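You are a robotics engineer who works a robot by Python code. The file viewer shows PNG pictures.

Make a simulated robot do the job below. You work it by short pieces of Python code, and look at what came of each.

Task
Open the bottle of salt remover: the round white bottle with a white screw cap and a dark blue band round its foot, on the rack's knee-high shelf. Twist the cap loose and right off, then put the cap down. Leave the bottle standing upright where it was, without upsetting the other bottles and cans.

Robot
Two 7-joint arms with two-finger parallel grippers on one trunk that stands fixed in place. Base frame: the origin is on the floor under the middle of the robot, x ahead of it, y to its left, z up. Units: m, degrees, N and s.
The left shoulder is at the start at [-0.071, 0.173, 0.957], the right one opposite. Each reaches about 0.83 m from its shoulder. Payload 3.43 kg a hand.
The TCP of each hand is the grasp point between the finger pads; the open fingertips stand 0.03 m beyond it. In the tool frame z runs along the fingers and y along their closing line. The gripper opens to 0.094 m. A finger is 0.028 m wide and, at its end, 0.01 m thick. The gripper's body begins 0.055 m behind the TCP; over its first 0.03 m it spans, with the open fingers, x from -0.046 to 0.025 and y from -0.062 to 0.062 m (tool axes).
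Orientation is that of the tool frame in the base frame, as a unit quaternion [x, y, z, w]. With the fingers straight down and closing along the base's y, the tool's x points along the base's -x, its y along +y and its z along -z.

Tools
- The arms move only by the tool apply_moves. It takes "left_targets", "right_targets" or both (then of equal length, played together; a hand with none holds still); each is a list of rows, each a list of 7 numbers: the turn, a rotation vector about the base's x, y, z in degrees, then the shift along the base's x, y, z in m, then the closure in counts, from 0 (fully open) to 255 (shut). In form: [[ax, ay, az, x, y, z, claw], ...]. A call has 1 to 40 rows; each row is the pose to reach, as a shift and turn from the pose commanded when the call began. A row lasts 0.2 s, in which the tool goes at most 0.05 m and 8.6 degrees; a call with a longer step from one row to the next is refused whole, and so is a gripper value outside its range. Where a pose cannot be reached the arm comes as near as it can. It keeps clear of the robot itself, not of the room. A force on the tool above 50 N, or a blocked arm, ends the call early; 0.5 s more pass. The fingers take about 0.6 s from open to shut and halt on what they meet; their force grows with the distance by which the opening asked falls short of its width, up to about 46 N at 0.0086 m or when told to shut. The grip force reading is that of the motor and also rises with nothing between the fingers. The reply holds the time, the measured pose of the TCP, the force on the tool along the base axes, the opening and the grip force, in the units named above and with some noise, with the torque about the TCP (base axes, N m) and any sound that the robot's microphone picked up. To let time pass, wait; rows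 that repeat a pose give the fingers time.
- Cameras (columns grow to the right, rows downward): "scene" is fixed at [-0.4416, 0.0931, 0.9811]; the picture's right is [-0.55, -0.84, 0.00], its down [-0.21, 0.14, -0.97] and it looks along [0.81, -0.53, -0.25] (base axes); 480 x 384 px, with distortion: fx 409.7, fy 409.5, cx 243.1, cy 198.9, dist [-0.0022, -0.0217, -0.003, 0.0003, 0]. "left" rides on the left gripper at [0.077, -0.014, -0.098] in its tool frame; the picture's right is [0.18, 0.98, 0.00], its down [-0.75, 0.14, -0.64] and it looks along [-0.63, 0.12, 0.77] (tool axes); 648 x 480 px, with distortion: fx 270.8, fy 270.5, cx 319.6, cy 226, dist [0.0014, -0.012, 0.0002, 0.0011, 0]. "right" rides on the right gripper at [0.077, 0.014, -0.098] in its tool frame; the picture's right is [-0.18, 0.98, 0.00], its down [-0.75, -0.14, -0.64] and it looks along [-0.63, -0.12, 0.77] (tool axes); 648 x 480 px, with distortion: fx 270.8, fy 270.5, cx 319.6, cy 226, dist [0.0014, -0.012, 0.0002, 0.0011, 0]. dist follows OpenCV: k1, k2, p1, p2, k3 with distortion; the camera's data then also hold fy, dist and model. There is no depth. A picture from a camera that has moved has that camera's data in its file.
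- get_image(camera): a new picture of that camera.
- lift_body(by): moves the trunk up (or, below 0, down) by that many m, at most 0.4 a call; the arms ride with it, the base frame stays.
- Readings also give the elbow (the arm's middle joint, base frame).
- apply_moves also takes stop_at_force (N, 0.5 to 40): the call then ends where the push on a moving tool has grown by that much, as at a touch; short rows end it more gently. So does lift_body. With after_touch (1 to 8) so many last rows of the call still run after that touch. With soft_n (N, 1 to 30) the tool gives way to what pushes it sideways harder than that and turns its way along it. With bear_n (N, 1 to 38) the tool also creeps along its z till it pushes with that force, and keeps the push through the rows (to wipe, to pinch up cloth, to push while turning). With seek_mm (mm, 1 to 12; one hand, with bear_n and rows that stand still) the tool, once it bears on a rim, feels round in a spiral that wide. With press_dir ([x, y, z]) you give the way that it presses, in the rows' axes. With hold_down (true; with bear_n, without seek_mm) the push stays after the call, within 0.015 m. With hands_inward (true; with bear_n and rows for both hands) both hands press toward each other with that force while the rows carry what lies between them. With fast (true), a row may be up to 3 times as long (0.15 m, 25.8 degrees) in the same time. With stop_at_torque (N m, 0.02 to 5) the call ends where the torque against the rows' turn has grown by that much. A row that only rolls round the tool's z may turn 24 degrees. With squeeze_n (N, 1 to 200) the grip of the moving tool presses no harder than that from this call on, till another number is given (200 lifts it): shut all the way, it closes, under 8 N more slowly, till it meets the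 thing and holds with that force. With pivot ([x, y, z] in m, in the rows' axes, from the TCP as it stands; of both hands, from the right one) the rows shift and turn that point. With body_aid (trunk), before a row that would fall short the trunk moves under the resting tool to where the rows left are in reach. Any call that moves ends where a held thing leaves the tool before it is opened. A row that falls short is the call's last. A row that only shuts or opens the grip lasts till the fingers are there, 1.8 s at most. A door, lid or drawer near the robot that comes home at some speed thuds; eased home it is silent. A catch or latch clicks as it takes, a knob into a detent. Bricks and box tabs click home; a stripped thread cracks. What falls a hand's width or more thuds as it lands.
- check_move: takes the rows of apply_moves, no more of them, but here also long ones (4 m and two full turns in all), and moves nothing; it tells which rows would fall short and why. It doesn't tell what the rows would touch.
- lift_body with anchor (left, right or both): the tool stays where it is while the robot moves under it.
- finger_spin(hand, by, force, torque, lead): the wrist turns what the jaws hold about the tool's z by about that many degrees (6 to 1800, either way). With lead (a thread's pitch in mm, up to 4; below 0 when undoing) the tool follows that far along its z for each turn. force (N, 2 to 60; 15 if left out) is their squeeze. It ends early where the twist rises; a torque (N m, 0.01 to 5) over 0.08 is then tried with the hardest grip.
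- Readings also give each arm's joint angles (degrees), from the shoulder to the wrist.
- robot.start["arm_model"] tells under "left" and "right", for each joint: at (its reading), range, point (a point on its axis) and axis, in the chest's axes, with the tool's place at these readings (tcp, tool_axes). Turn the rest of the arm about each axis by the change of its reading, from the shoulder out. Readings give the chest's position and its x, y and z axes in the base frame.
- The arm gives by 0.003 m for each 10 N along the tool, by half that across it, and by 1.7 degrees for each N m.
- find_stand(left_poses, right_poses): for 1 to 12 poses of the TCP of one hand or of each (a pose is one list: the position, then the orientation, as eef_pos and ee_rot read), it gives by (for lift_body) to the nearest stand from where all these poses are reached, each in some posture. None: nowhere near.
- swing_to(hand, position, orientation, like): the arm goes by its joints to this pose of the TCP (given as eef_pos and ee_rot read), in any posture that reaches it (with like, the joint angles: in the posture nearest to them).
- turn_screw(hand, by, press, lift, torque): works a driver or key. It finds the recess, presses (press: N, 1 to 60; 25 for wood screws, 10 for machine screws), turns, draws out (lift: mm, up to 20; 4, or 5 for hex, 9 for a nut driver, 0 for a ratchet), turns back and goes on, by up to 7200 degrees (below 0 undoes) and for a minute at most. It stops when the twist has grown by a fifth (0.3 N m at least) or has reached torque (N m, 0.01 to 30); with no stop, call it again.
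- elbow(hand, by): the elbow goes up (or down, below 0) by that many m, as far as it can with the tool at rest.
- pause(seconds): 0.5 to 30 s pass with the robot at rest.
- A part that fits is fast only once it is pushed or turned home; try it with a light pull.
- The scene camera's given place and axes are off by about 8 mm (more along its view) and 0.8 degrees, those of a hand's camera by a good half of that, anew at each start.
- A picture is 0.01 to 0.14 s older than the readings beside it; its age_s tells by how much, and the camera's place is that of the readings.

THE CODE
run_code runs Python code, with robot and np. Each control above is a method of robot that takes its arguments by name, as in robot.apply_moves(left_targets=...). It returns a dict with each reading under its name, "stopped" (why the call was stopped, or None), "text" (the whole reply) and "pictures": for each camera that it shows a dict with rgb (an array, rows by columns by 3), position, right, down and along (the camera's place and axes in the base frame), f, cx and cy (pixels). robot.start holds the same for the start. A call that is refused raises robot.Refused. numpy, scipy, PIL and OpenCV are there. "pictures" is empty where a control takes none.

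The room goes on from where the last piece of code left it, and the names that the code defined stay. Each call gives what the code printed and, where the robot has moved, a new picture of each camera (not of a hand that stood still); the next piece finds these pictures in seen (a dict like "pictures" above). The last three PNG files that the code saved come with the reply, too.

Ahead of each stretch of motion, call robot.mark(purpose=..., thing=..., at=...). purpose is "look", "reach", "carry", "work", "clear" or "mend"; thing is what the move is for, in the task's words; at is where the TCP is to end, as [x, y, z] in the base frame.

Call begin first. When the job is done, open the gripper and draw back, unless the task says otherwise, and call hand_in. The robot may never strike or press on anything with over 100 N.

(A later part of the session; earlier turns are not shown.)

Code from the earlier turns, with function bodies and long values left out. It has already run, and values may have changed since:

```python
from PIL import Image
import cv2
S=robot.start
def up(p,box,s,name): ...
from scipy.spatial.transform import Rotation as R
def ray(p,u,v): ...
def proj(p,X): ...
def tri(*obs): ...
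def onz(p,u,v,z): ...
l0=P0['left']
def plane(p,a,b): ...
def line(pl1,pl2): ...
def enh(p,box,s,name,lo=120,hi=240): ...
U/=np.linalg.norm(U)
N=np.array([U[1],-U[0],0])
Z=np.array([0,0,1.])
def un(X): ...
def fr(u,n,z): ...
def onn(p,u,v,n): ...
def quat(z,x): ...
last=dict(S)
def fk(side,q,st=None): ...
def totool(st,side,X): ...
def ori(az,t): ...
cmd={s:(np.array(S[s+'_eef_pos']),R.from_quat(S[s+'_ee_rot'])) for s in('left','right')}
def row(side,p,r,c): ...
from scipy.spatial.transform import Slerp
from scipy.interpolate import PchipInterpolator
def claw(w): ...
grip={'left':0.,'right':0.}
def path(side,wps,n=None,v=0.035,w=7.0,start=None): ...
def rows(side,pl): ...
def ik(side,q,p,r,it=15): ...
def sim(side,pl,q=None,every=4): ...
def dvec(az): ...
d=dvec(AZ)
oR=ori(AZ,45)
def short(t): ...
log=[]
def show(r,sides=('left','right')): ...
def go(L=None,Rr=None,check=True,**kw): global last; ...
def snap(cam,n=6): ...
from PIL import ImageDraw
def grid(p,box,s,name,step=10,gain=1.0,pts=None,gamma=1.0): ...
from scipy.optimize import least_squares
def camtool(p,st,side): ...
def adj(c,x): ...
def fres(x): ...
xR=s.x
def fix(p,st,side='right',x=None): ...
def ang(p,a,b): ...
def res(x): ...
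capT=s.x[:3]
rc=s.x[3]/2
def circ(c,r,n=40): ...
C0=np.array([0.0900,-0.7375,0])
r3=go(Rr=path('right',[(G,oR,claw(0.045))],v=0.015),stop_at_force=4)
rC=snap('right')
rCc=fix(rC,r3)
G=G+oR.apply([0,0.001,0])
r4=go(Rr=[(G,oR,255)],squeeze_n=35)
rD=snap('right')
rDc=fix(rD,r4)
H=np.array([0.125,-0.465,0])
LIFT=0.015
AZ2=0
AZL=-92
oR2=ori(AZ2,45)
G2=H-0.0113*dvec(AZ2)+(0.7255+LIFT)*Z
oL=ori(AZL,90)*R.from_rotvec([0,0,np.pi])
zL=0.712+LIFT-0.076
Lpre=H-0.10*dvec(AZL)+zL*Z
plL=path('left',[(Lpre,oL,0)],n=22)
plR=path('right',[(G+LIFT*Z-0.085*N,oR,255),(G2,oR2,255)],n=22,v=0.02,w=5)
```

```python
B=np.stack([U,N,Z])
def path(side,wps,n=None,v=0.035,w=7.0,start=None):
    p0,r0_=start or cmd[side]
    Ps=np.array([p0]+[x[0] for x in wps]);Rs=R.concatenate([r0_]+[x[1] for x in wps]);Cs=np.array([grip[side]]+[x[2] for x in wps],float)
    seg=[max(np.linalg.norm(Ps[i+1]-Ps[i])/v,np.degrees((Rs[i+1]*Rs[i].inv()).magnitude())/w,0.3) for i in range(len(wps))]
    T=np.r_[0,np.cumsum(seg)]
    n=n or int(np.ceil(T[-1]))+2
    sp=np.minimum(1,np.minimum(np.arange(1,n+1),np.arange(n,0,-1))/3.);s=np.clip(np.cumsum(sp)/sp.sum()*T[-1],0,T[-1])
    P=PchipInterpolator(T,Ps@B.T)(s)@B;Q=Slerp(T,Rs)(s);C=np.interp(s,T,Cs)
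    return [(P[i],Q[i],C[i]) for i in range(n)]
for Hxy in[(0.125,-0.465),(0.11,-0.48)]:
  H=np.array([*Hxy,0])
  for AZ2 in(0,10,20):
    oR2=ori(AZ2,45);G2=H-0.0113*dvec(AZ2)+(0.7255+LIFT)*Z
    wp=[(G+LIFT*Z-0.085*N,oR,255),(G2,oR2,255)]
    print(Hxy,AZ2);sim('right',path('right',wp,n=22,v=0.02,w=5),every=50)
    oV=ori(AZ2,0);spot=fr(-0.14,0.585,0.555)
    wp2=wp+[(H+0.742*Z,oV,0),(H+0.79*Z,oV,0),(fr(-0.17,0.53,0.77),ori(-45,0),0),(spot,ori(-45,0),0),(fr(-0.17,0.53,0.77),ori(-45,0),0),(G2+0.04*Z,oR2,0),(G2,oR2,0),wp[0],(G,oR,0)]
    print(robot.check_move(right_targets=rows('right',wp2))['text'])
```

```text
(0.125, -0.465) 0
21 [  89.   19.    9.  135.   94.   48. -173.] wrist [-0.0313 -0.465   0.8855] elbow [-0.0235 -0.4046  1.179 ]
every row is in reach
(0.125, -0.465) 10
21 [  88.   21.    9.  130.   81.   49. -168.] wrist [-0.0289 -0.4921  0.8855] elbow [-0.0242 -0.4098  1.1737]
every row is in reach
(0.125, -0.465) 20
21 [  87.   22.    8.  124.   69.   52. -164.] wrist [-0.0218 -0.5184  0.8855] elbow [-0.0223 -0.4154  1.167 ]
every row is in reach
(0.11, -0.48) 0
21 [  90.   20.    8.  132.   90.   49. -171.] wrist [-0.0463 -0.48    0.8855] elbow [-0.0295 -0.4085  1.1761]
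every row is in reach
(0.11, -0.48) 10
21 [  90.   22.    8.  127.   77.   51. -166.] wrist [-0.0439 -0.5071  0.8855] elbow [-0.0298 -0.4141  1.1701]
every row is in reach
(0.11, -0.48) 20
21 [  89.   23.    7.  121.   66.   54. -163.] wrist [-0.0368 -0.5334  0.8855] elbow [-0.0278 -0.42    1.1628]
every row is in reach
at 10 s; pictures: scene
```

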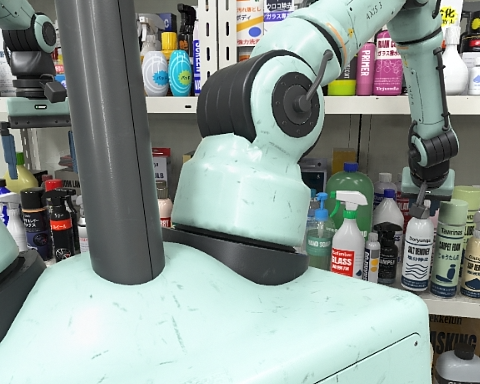

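```python
H=np.array([0.115,-0.475,0]);AZ2=10;AZL=-88
oR2=ori(AZ2,45);G2=H-0.0113*dvec(AZ2)+(0.7255+LIFT)*Z
oL=ori(AZL,90)*R.from_rotvec([0,0,np.pi]);dL=dvec(AZL)
Lpre=H-0.09*dL+zL*Z
plL=path('left',[(Lpre,oL,0)],n=20)
plR=path('right',[(G+LIFT*Z-0.085*N,oR,255),(G2,oR2,255)],n=20,v=0.02,w=6)
robot.mark(purpose='carry',thing='salt remover bottle, to the left hand',at=list(map(float,G2)))
r6=go(L=plL,Rr=plR)
lE=snap('left');rE=snap('right');sE=snap('scene')
grid(lE,(190,0,460,260),4,'a.png')
grid(sE,(270,150,400,310),7,'b.png')
```

```text
t 15.2 stopped None
left [0.1125, -0.3873, 0.6524] [0.51, -0.491, 0.509, 0.49] F [0.3, 0.6, -0.3] T [-0.01, 0.01, 0.01] open 0.0942 grip 0.0 q [-27.2, 100.9, 19.8, 86.5, 125.4, 57.4, -29.3]
right [0.1059, -0.4766, 0.7391] [-0.08, 0.921, 0.034, 0.381] F [-0.6, -0.6, -2.9] T [-0.02, 0.02, 0.04] open 0.0305 grip 31.6 q [89.6, 21.6, 8.5, 127.6, 78.5, 50.2, -167.3]
left joints allow a turn about the tool's z of : [180.0, -220.0]
right joints allow a turn about the tool's z of : [340.0, 0.0]
at 15 s; pictures: scene, right, left, a.png, b.png
```

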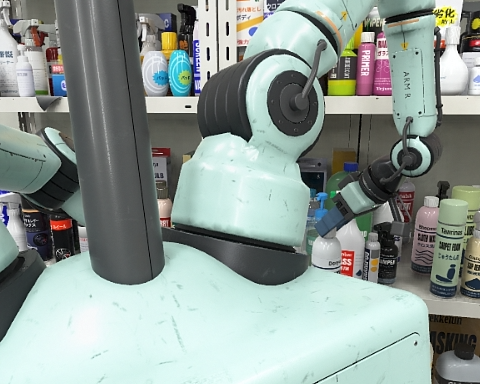

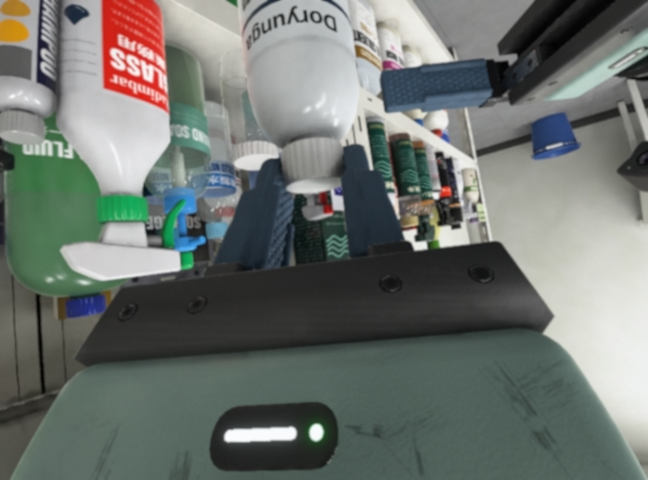

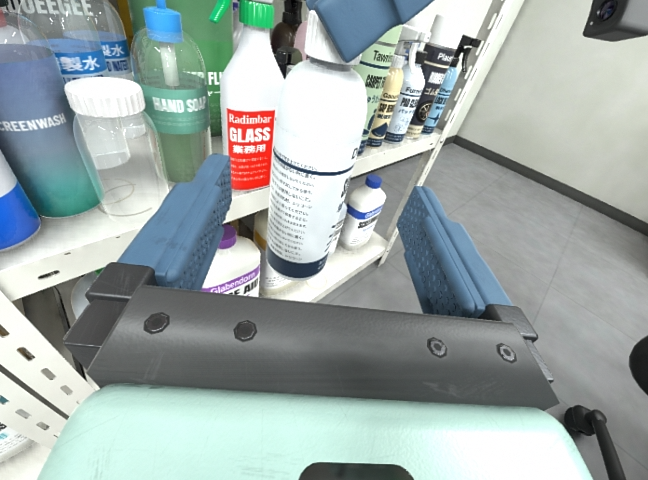

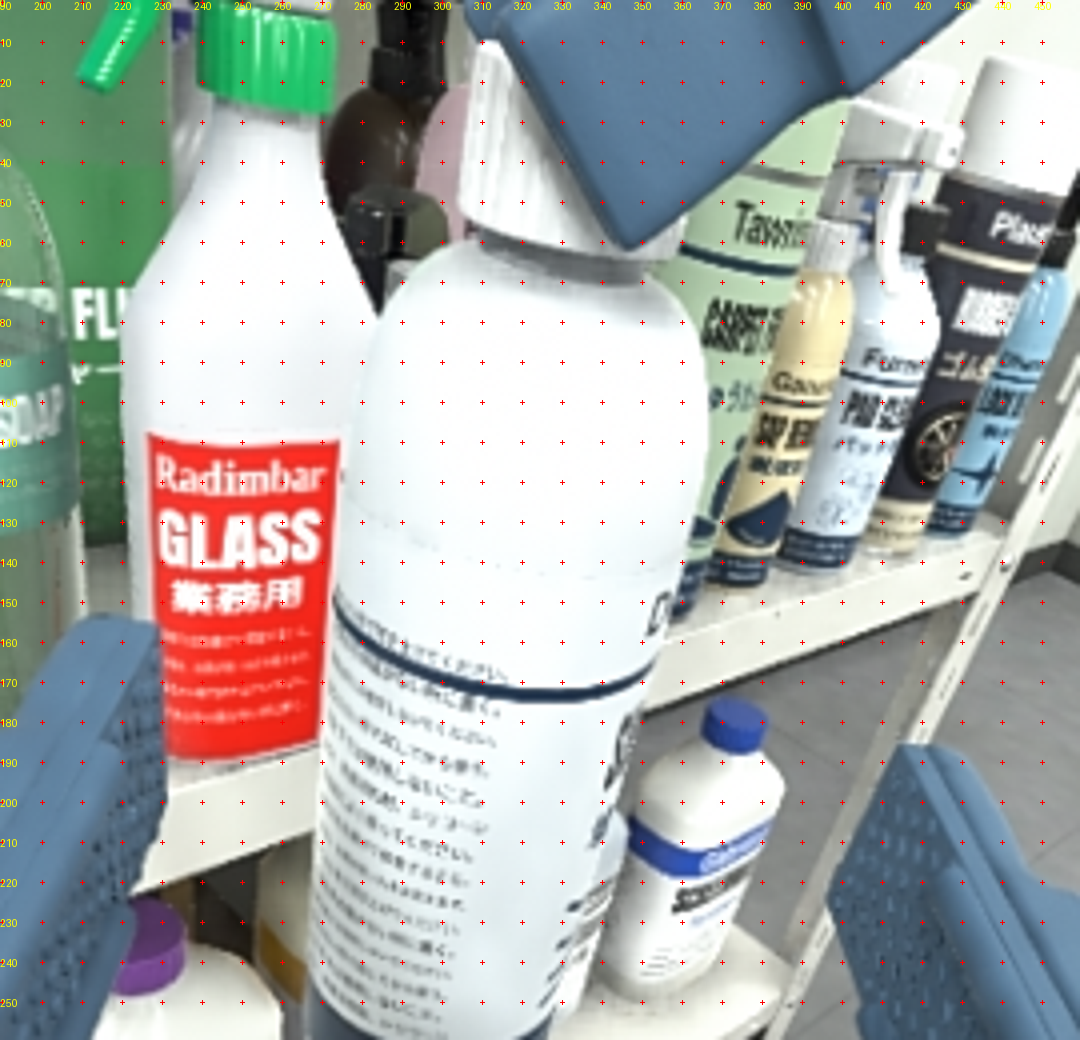

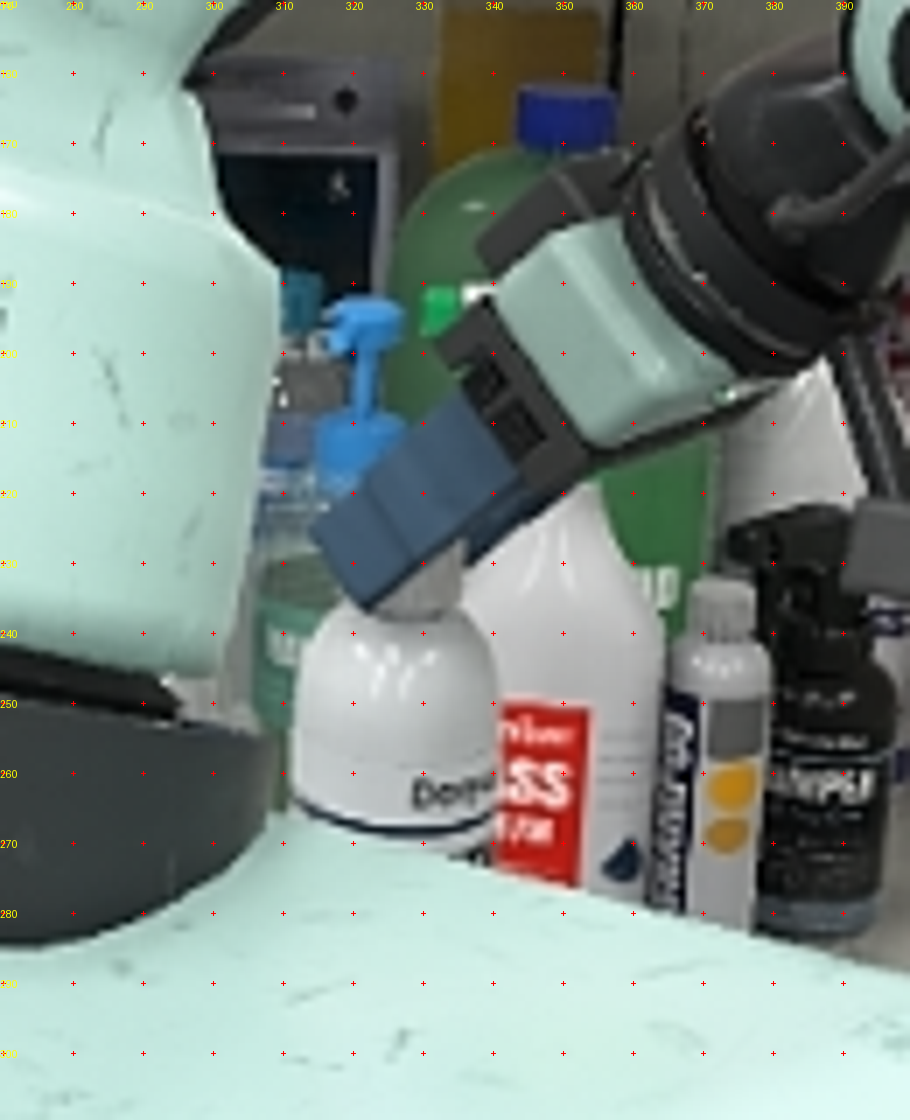

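```python
cL=camtool(l0,S,'left');print(cL['position'],camtool(lE,r6,'left')['position'])
foL=[(0.0942,1,-1,229.5,156),(0.0942,-1,-1,231.5,203),(0.0942,1,1,414.5,185.5),(0.0942,-1,1,396.3,223.5)]
def fresL(x):
    c=adj(cL,x);e=[]
    for o,sx,sy,u,v in foL: e+=list((proj(c,[sx*(0.014+x[7]),sy*(o/2+x[6]),0.03+x[8]])[0]-[u,v])/0.7)
    return np.r_[e,x[:3]/0.003,x[3:6]/0.005,(x[6]-0.0012)/0.0005,x[7]/0.001,x[8]/0.001]
s=least_squares(fresL,np.zeros(9),x_scale=0.001);print(s.x,s.fun[:8]);xL=s.x
lEc=fix(lE,r6,'left',xL);rEc=fix(rE,r6)
def tow(st,side,X): return R.from_quat(st[side+'_ee_rot']).apply(X)+st[side+'_eef_pos']
print('R corner',tow(r6,'right',[0.014,0.0165,0.03]),proj(lEc,tow(r6,'right',[0.014,0.0165,0.03])),proj(lEc,tow(r6,'right',[0.014,0.024,0.03])))
def onplane(p,u,v,X,n):
    o,dd=ray(p,u,v);return o+dd*((X-o)@n)/(dd@n)
for nm,a,b in[('cap bottom',(304,48),(361.5,56)),('label',(275,125),(361,139)),('foot',(265.5,253),(327,260))]:
    A=onplane(lEc,*a,H,dL);Bb=onplane(lEc,*b,H,dL);print(nm,(A+Bb)/2,np.linalg.norm(A-Bb),totool(r6,'left',(A+Bb)/2))
print('cap top from R',tri((rEc,311.5,148),(lEc,333,52)))
# top view of shelf
def topview(p,z,ur,nr,res=0.0005):
    us=np.arange(ur[1],ur[0],-res);ns=np.arange(nr[1],nr[0],-res)
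    uu,nn=np.meshgrid(us,ns);X=uu[...,None]*U+nn[...,None]*N+z*Z
    m=proj(p,X.reshape(-1,3)).reshape(*uu.shape,2).astype(np.float32)
    im=Image.fromarray(cv2.remap(p['rgb'],m[...,0],m[...,1],cv2.INTER_CUBIC));D=ImageDraw.Draw(im)
    for u in np.arange(np.ceil(ur[0]/0.02)*0.02,ur[1],0.02):
        x=(ur[1]-u)/res;D.text((x-10,0),'%.2f'%u,fill=(255,0,0))
        for n in np.arange(np.ceil(nr[0]/0.02)*0.02,nr[1],0.02):
            y=(nr[1]-n)/res;D.ellipse([x-1,y-1,x+1,y+1],fill=(255,0,0));D.text((0,y-5),'%.2f'%n,fill=(255,0,0))
    return im
q=dict(lEc);q['rgb']=((lEc['rgb']/255.)**2.2*255).astype(np.uint8)
topview(q,0.52,(-0.45,0.08),(0.48,0.76)).save('a.png')
grid(lEc,(0,60,260,330),4,'b.png',gamma=2.2)
```

```text
[ 0.0758 -0.0163 -0.0988] [ 0.076  -0.0139 -0.0968]
[ 0.004   0.0006  0.0033 -0.0057  0.0019  0.0077  0.0013 -0.0001 -0.0004] [ 0.3975  0.1395 -0.1692 -1.7271  0.0285 -0.2829 -0.2709  1.7679]
R corner [ 0.1142 -0.4583  0.708 ] [[336.2237  65.0418]] [[338.9529  68.1165]]
cap bottom [ 0.1166 -0.4749  0.7115] 0.03300310561300681 [ 0.0593 -0.0007  0.0876]
label [ 0.1165 -0.4749  0.6647] 0.05892275072865532 [ 0.0125 -0.0006  0.0877]
foot [ 0.1163 -0.475   0.5415] 0.05955601092793475 [-0.1107 -0.0005  0.088 ]
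cap top from R (array([ 0.1157, -0.4736,  0.7094]), [0.0025, 0.0025])
at 15 s; pictures: a.png, b.png
```

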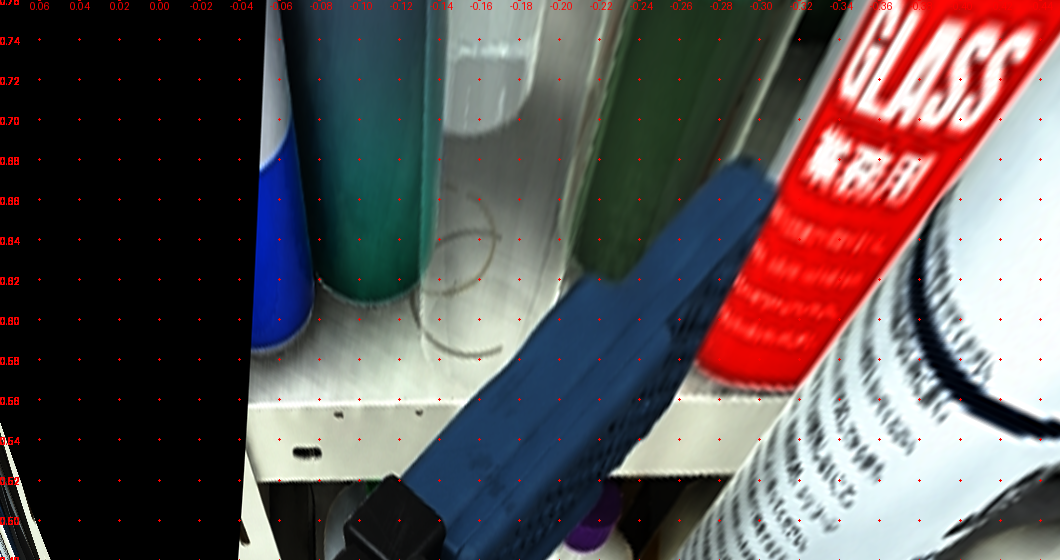

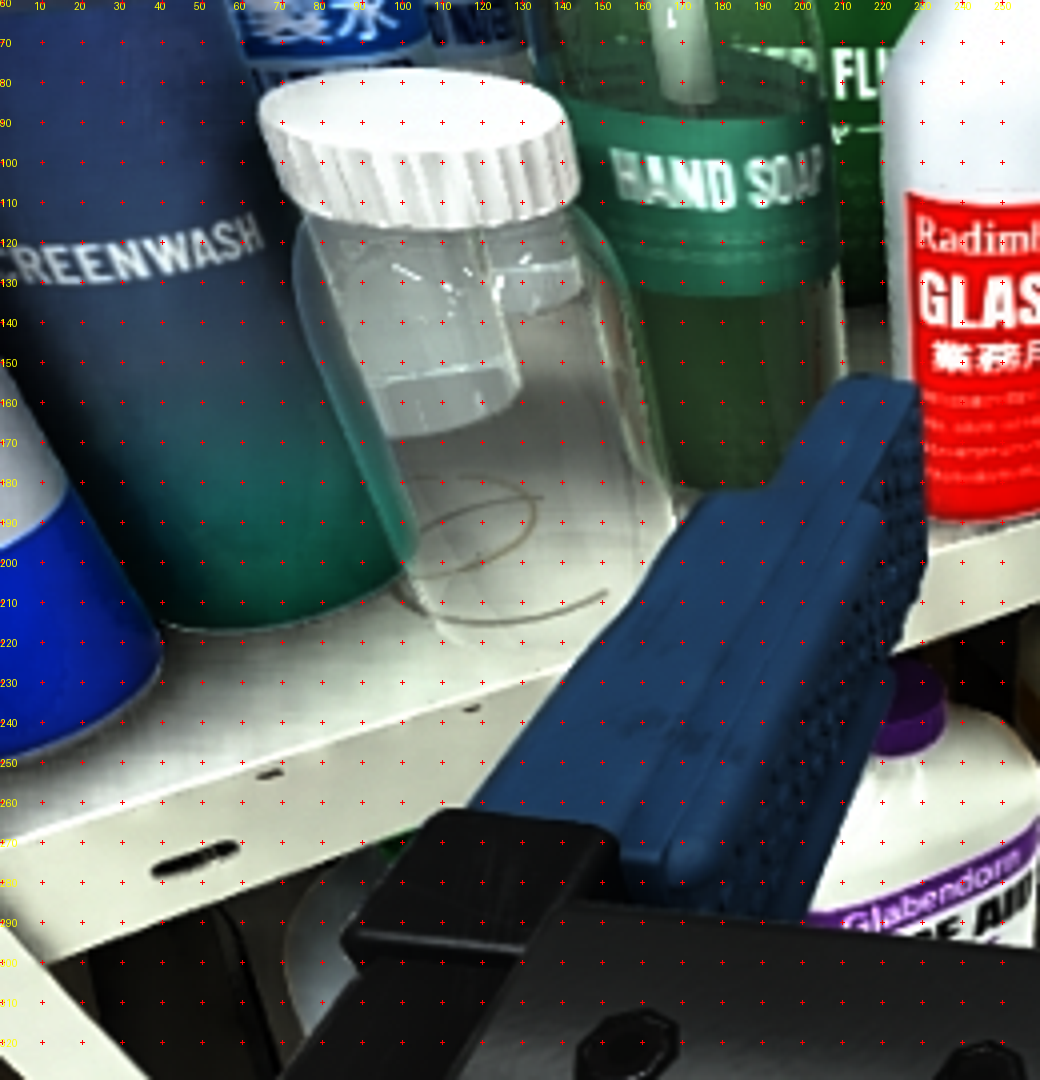

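```python
HA=np.array([0.1165,-0.4745,0])
GL=HA+0.002*dL+0.651*Z
robot.mark(purpose='reach',thing='body of the salt remover bottle',at=list(map(float,GL)))
r7=go(L=path('left',[(GL,oL,claw(0.078))],v=0.022))
lF=snap('left');lFc=fix(lF,r7,'left',xL)
grid(lFc,(190,0,460,300),4,'a.png',gamma=2,pts=np.r_[circ(HA+0.7115*Z,rc),circ(HA+0.66*Z,0.0297),circ(HA+0.62*Z,0.0297)])
```

```text
t 17.0 stopped None
left [0.1169, -0.4781, 0.6506] [0.509, -0.491, 0.509, 0.491] F [0.0, 0.8, 0.0] T [0.01, 0.0, -0.03] open 0.0779 grip 0.1 q [-37.6, 110.0, 25.0, 60.8, 122.9, 46.6, -17.6]
right [0.1051, -0.4766, 0.739] [-0.08, 0.921, 0.034, 0.381] F [-1.0, 0.9, -3.5] T [-0.01, 0.04, -0.01] open 0.0305 grip 31.6 q [89.7, 21.7, 8.4, 127.5, 78.4, 50.3, -167.3]
left joints allow a turn about the tool's z of : [180.0, -200.0]
at 17 s; pictures: scene, left, a.png
```

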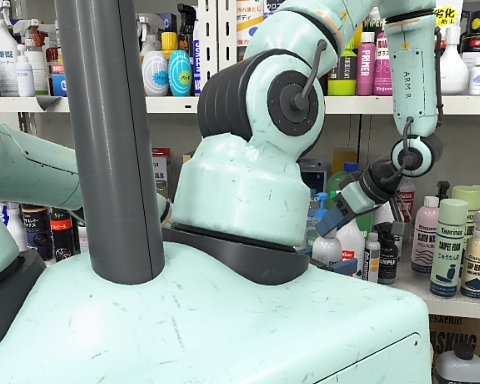

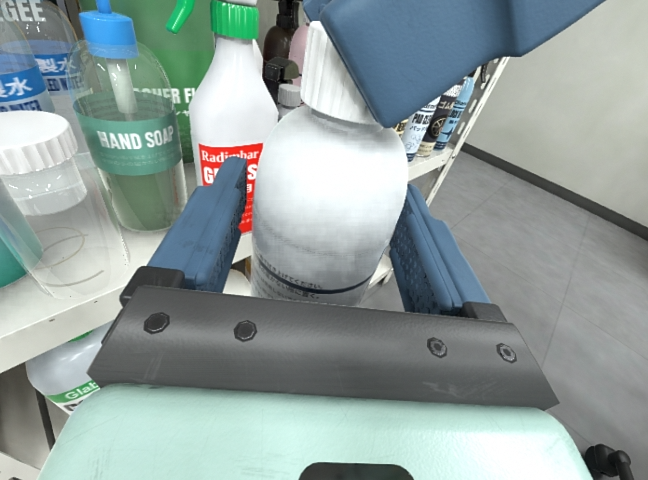

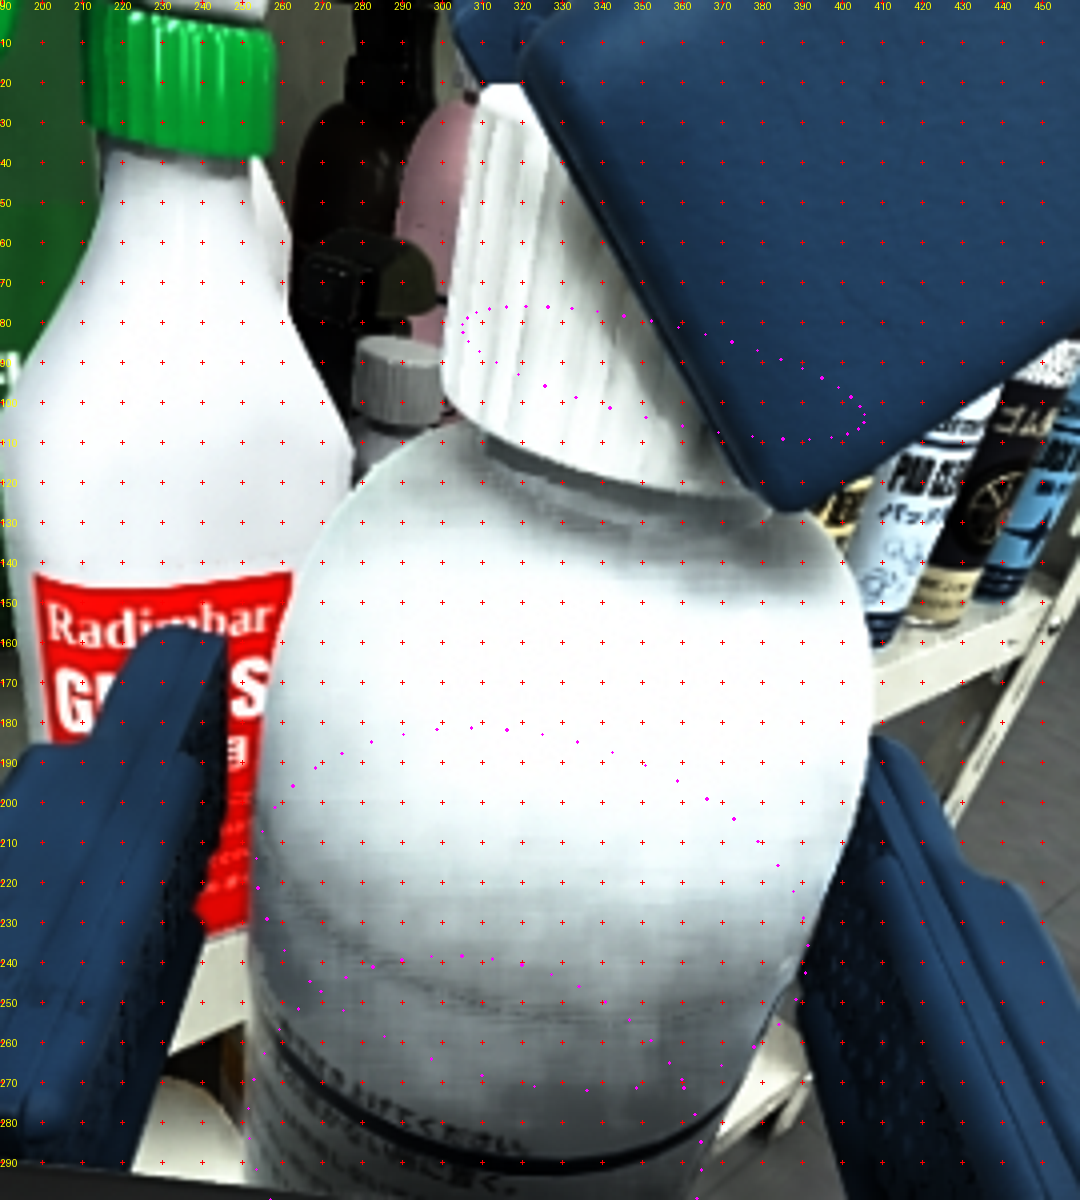

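```python
r8=go(L=[(GL,oL,255)],squeeze_n=40)
r8=robot.get_image(camera='left');print(r8.keys())
def snap2(cam,n=8):
    rs=[robot.get_image(camera=cam) for _ in range(n)];ps=[r['pictures'][cam] for r in rs]
    p=dict(ps[-1]);p['rgb']=np.mean([q['rgb'] for q in ps],0).round().astype(np.uint8)
    for k in('position','right','down','along'):p[k]=np.mean([q[k] for q in ps],0)
    if cam=='scene': return p
    return fix(p,last,cam,xL if cam=='left' else xR)
lG=snap2('left');rG=snap2('right')
grid(lG,(270,0,430,150),7,'a.png',gamma=2,pts=np.r_[circ(HA+0.708*Z,rc),circ(HA+0.726*Z,rc)])
grid(rG,(235,70,405,240),6,'b.png',gamma=0.9,pts=np.r_[circ(HA+0.708*Z,rc),circ(HA+0.726*Z,rc)])
```

```text
t 18.0 stopped None
left [0.1172, -0.4783, 0.6505] [0.51, -0.491, 0.508, 0.492] F [1.0, 0.6, 0.4] T [-0.01, 0.01, 0.02] open 0.0605 grip 37.2 q [-37.7, 110.1, 25.0, 60.6, 122.9, 46.5, -17.4]
right [0.1048, -0.4766, 0.7391] [-0.079, 0.921, 0.033, 0.38] F [-1.0, -0.4, -3.5] T [0.0, 0.13, -0.02] open 0.0305 grip 31.5 q [89.7, 21.6, 8.4, 127.6, 78.4, 50.3, -167.2]
left_mean force : [0.42, -0.04, 0.41]
right_mean force : [-0.64, -0.27, -3.32]
left joints allow a turn about the tool's z of : [180.0, -200.0]
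dict_keys(['stopped', 'text', 'taken', 'pictures'])
at 18 s; pictures: scene, left, a.png, b.png
```

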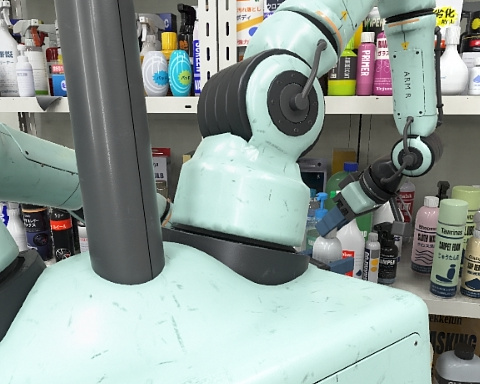

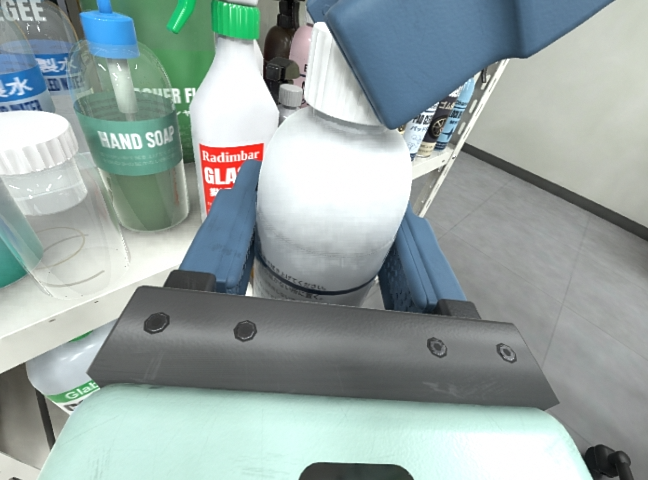

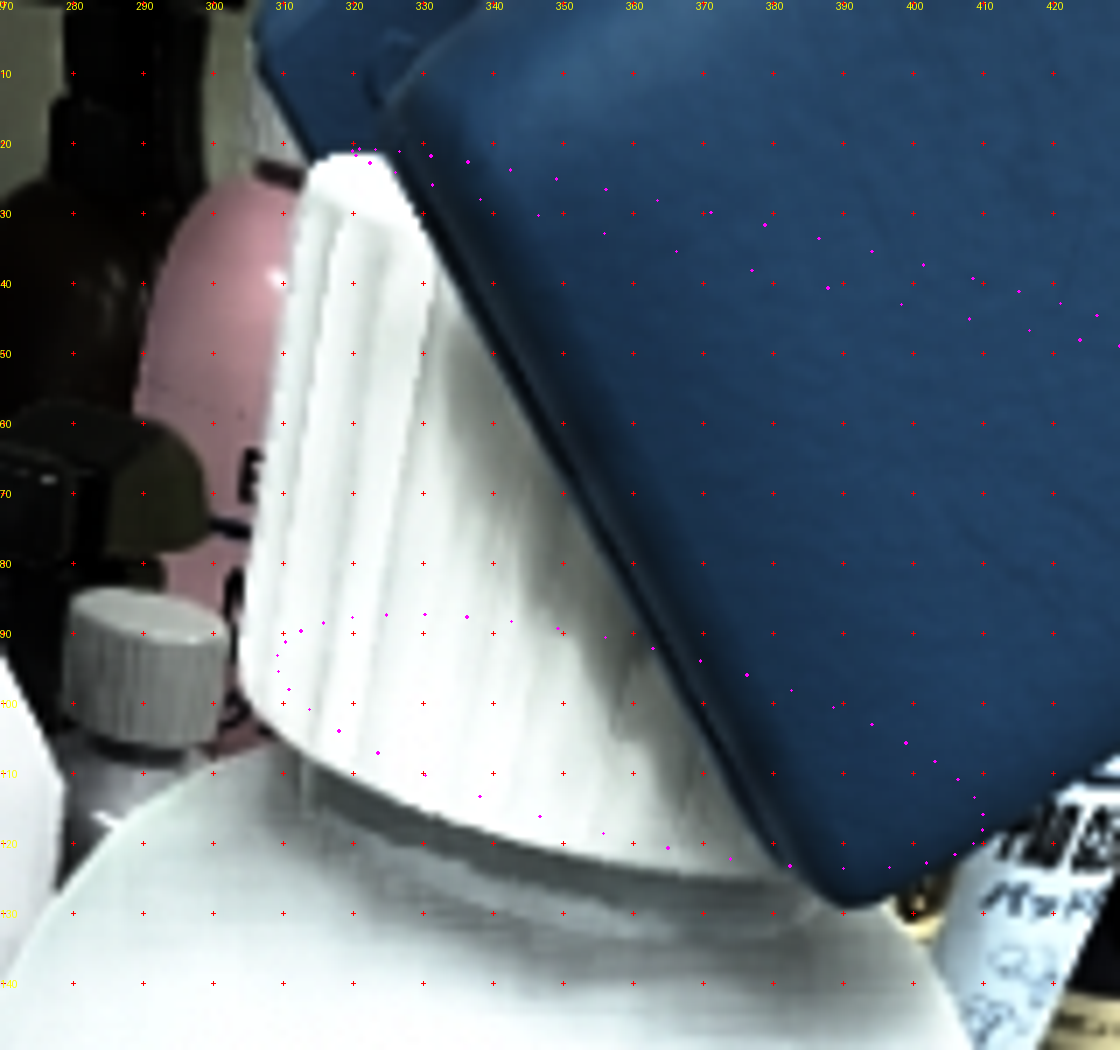

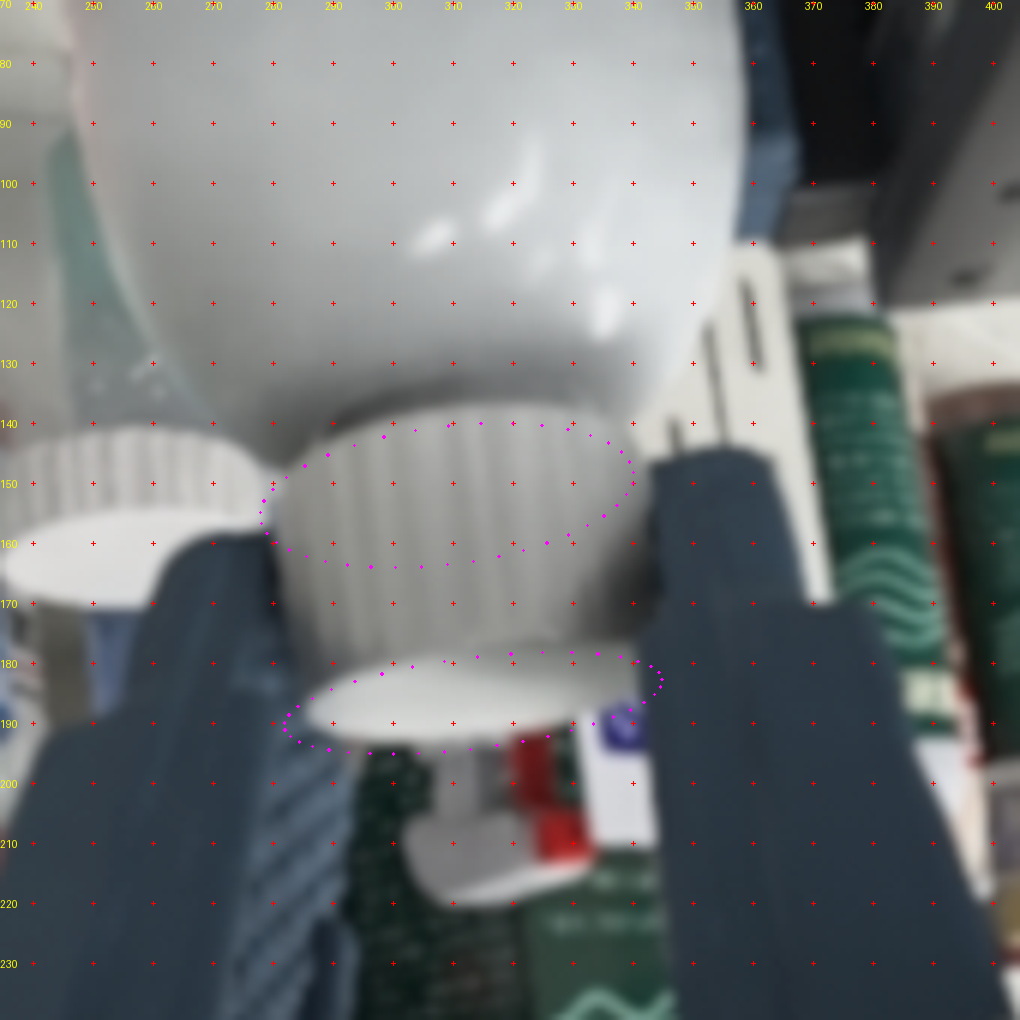

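```python
HA=np.array([0.1175,-0.4742,0])
def ease(n):
    sp=np.minimum(1,np.minimum(np.arange(1,n+1),np.arange(n,0,-1))/3.);return np.cumsum(sp)/sp.sum()
AZV=-50
GV=HA+0.7385*Z
p0=cmd['right'][0]
off0=p0-(HA-0.0125*dvec(AZ2))
pl=[(p0,oR2,claw(0.044))]
for s in ease(12):
    az=AZ2+(AZV-AZ2)*s;t=45*(1-s)
    pl.append((HA-0.0125*(1-s)*dvec(az)+off0*(1-s)+0.7385*s*Z,ori(az,t),claw(0.044)))
robot.mark(purpose='reach',thing='cap of the salt remover bottle, from above',at=list(map(float,GV)))
r9=go(Rr=pl)
lG=snap2('left');rG=snap2('right')
pts=np.r_[circ(HA+0.7065*Z,rc),circ(HA+0.725*Z,rc)]
grid(lG,(250,0,470,150),5,'a.png',gamma=2,pts=pts)
grid(rG,(235,90,405,260),6,'b.png',gamma=0.9,pts=pts)
```

```text
t 21.8 stopped None
left [0.1168, -0.4781, 0.6504] [0.509, -0.491, 0.509, 0.491] F [0.4, -0.7, -0.4] T [0.0, -0.03, 0.02] open 0.0605 grip 37.0 q [-37.6, 110.0, 25.0, 60.8, 123.0, 46.5, -17.6]
right [0.1159, -0.4742, 0.7399] [0.424, 0.906, -0.001, -0.002] F [0.9, 0.9, 0.6] T [-0.03, 0.03, -0.02] open 0.0436 grip 0.0 q [23.0, 14.0, -36.7, 124.1, 15.3, 23.0, -21.9]
right joints allow a turn about the tool's z of : [240.0, -220.0]
at 22 s; pictures: scene, right, left, a.png, b.png
```

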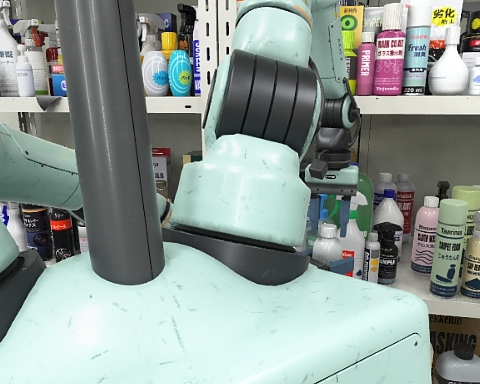

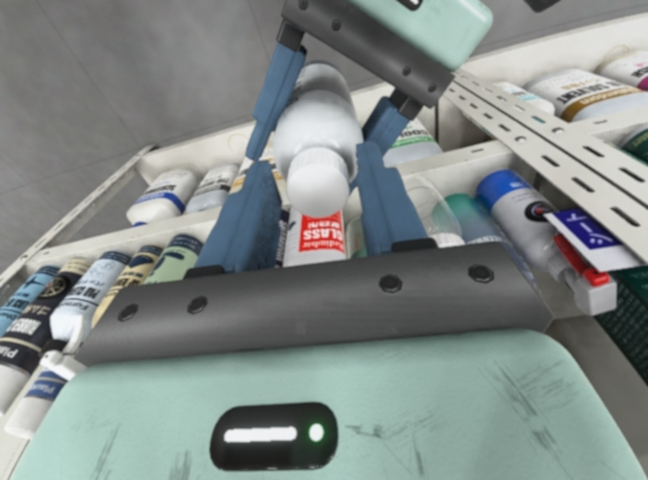

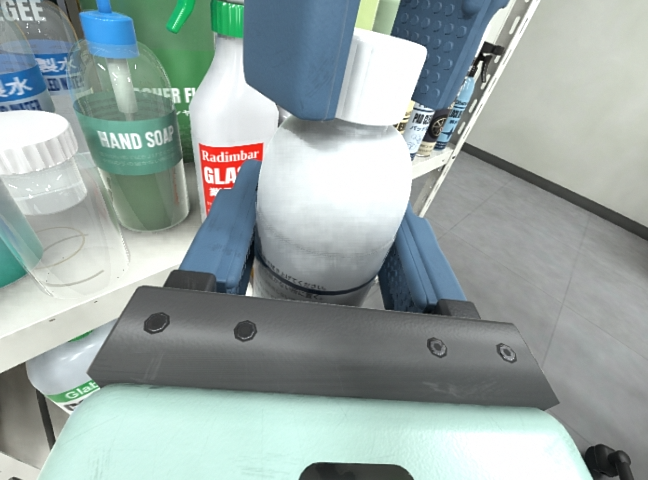

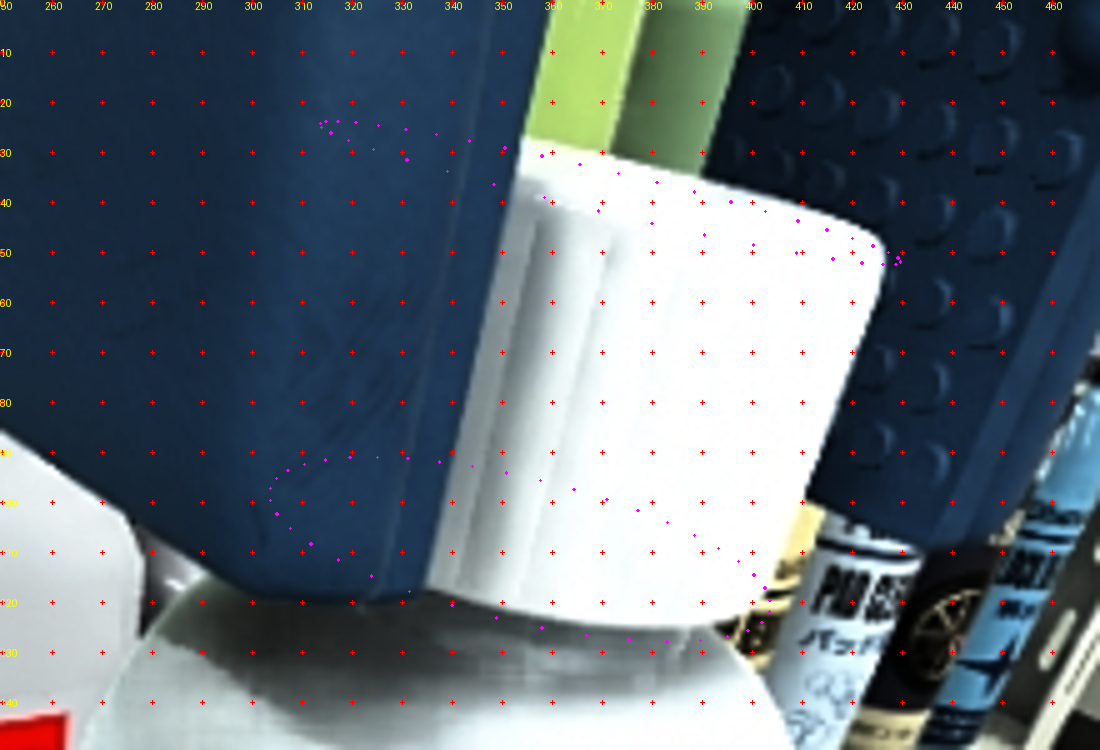

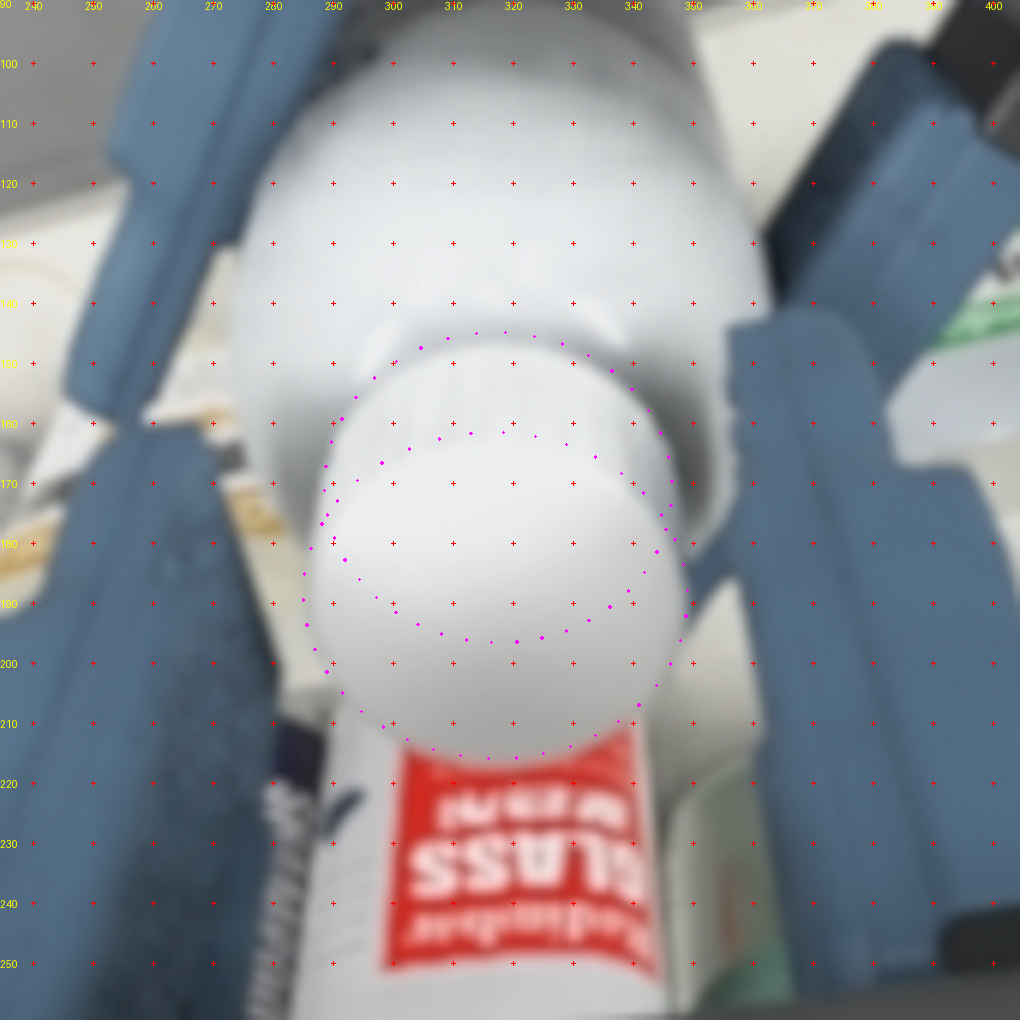

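```python
robot.mark(purpose='work',thing='cap of the salt remover bottle: twist it off',at=list(map(float,GV)))
r10=robot.finger_spin(hand='right',by=-720,force=35,torque=1.5,lead=-3);last=r10;log.append(r10)
print(r10['text'])
lH=snap2('left');rH=snap2('right')
grid(lH,(220,0,500,320),3,'a.png',gamma=2,pts=pts)
grid(rH,(235,90,405,260),6,'b.png',gamma=0.9,pts=pts)
```

```text
time_s: 36.6
left_eef_pos: [0.1169, -0.4781, 0.6501]
left_ee_rot: [0.509, -0.491, 0.508, 0.491]
left_contact_force: [0.4, -0.4, 0.3]
left_torque: [-0.01, -0.03, -0.02]
left_opening: 0.0606
left_grasp_force: 36.6
left_joint angles: [-37.6, 110.1, 25.0, 60.7, 122.9, 46.5, -17.6]
left_elbow: [0.1382, -0.0546, 0.8534]
right_eef_pos: [0.1185, -0.4759, 0.7474]
right_ee_rot: [0.966, -0.259, 0.002, -0.001]
right_contact_force: [-0.8, 0.3, 0.3]
right_torque: [-0.03, -0.03, -0.01]
right_opening: 0.0306
right_grasp_force: 31.7
right_joint angles: [104.8, 17.0, 55.8, 123.6, -38.2, 29.3, -173.6]
right_elbow: [-0.033, -0.388, 1.1989]
trunk travel left (down, up): [-0.235, 0.1]
chest position: [-0.101, -0.0001, 0.9615]
chest axes: [[0.9854, 0.0, -0.1704], [0.0, 1.0, 0.0002], [0.1704, -0.0002, 0.9854]]
fingers rolled: -380.0
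strokes: 3
stopped: it has come off its thread and is still held
at 37 s; pictures: scene, right, a.png, b.png
```

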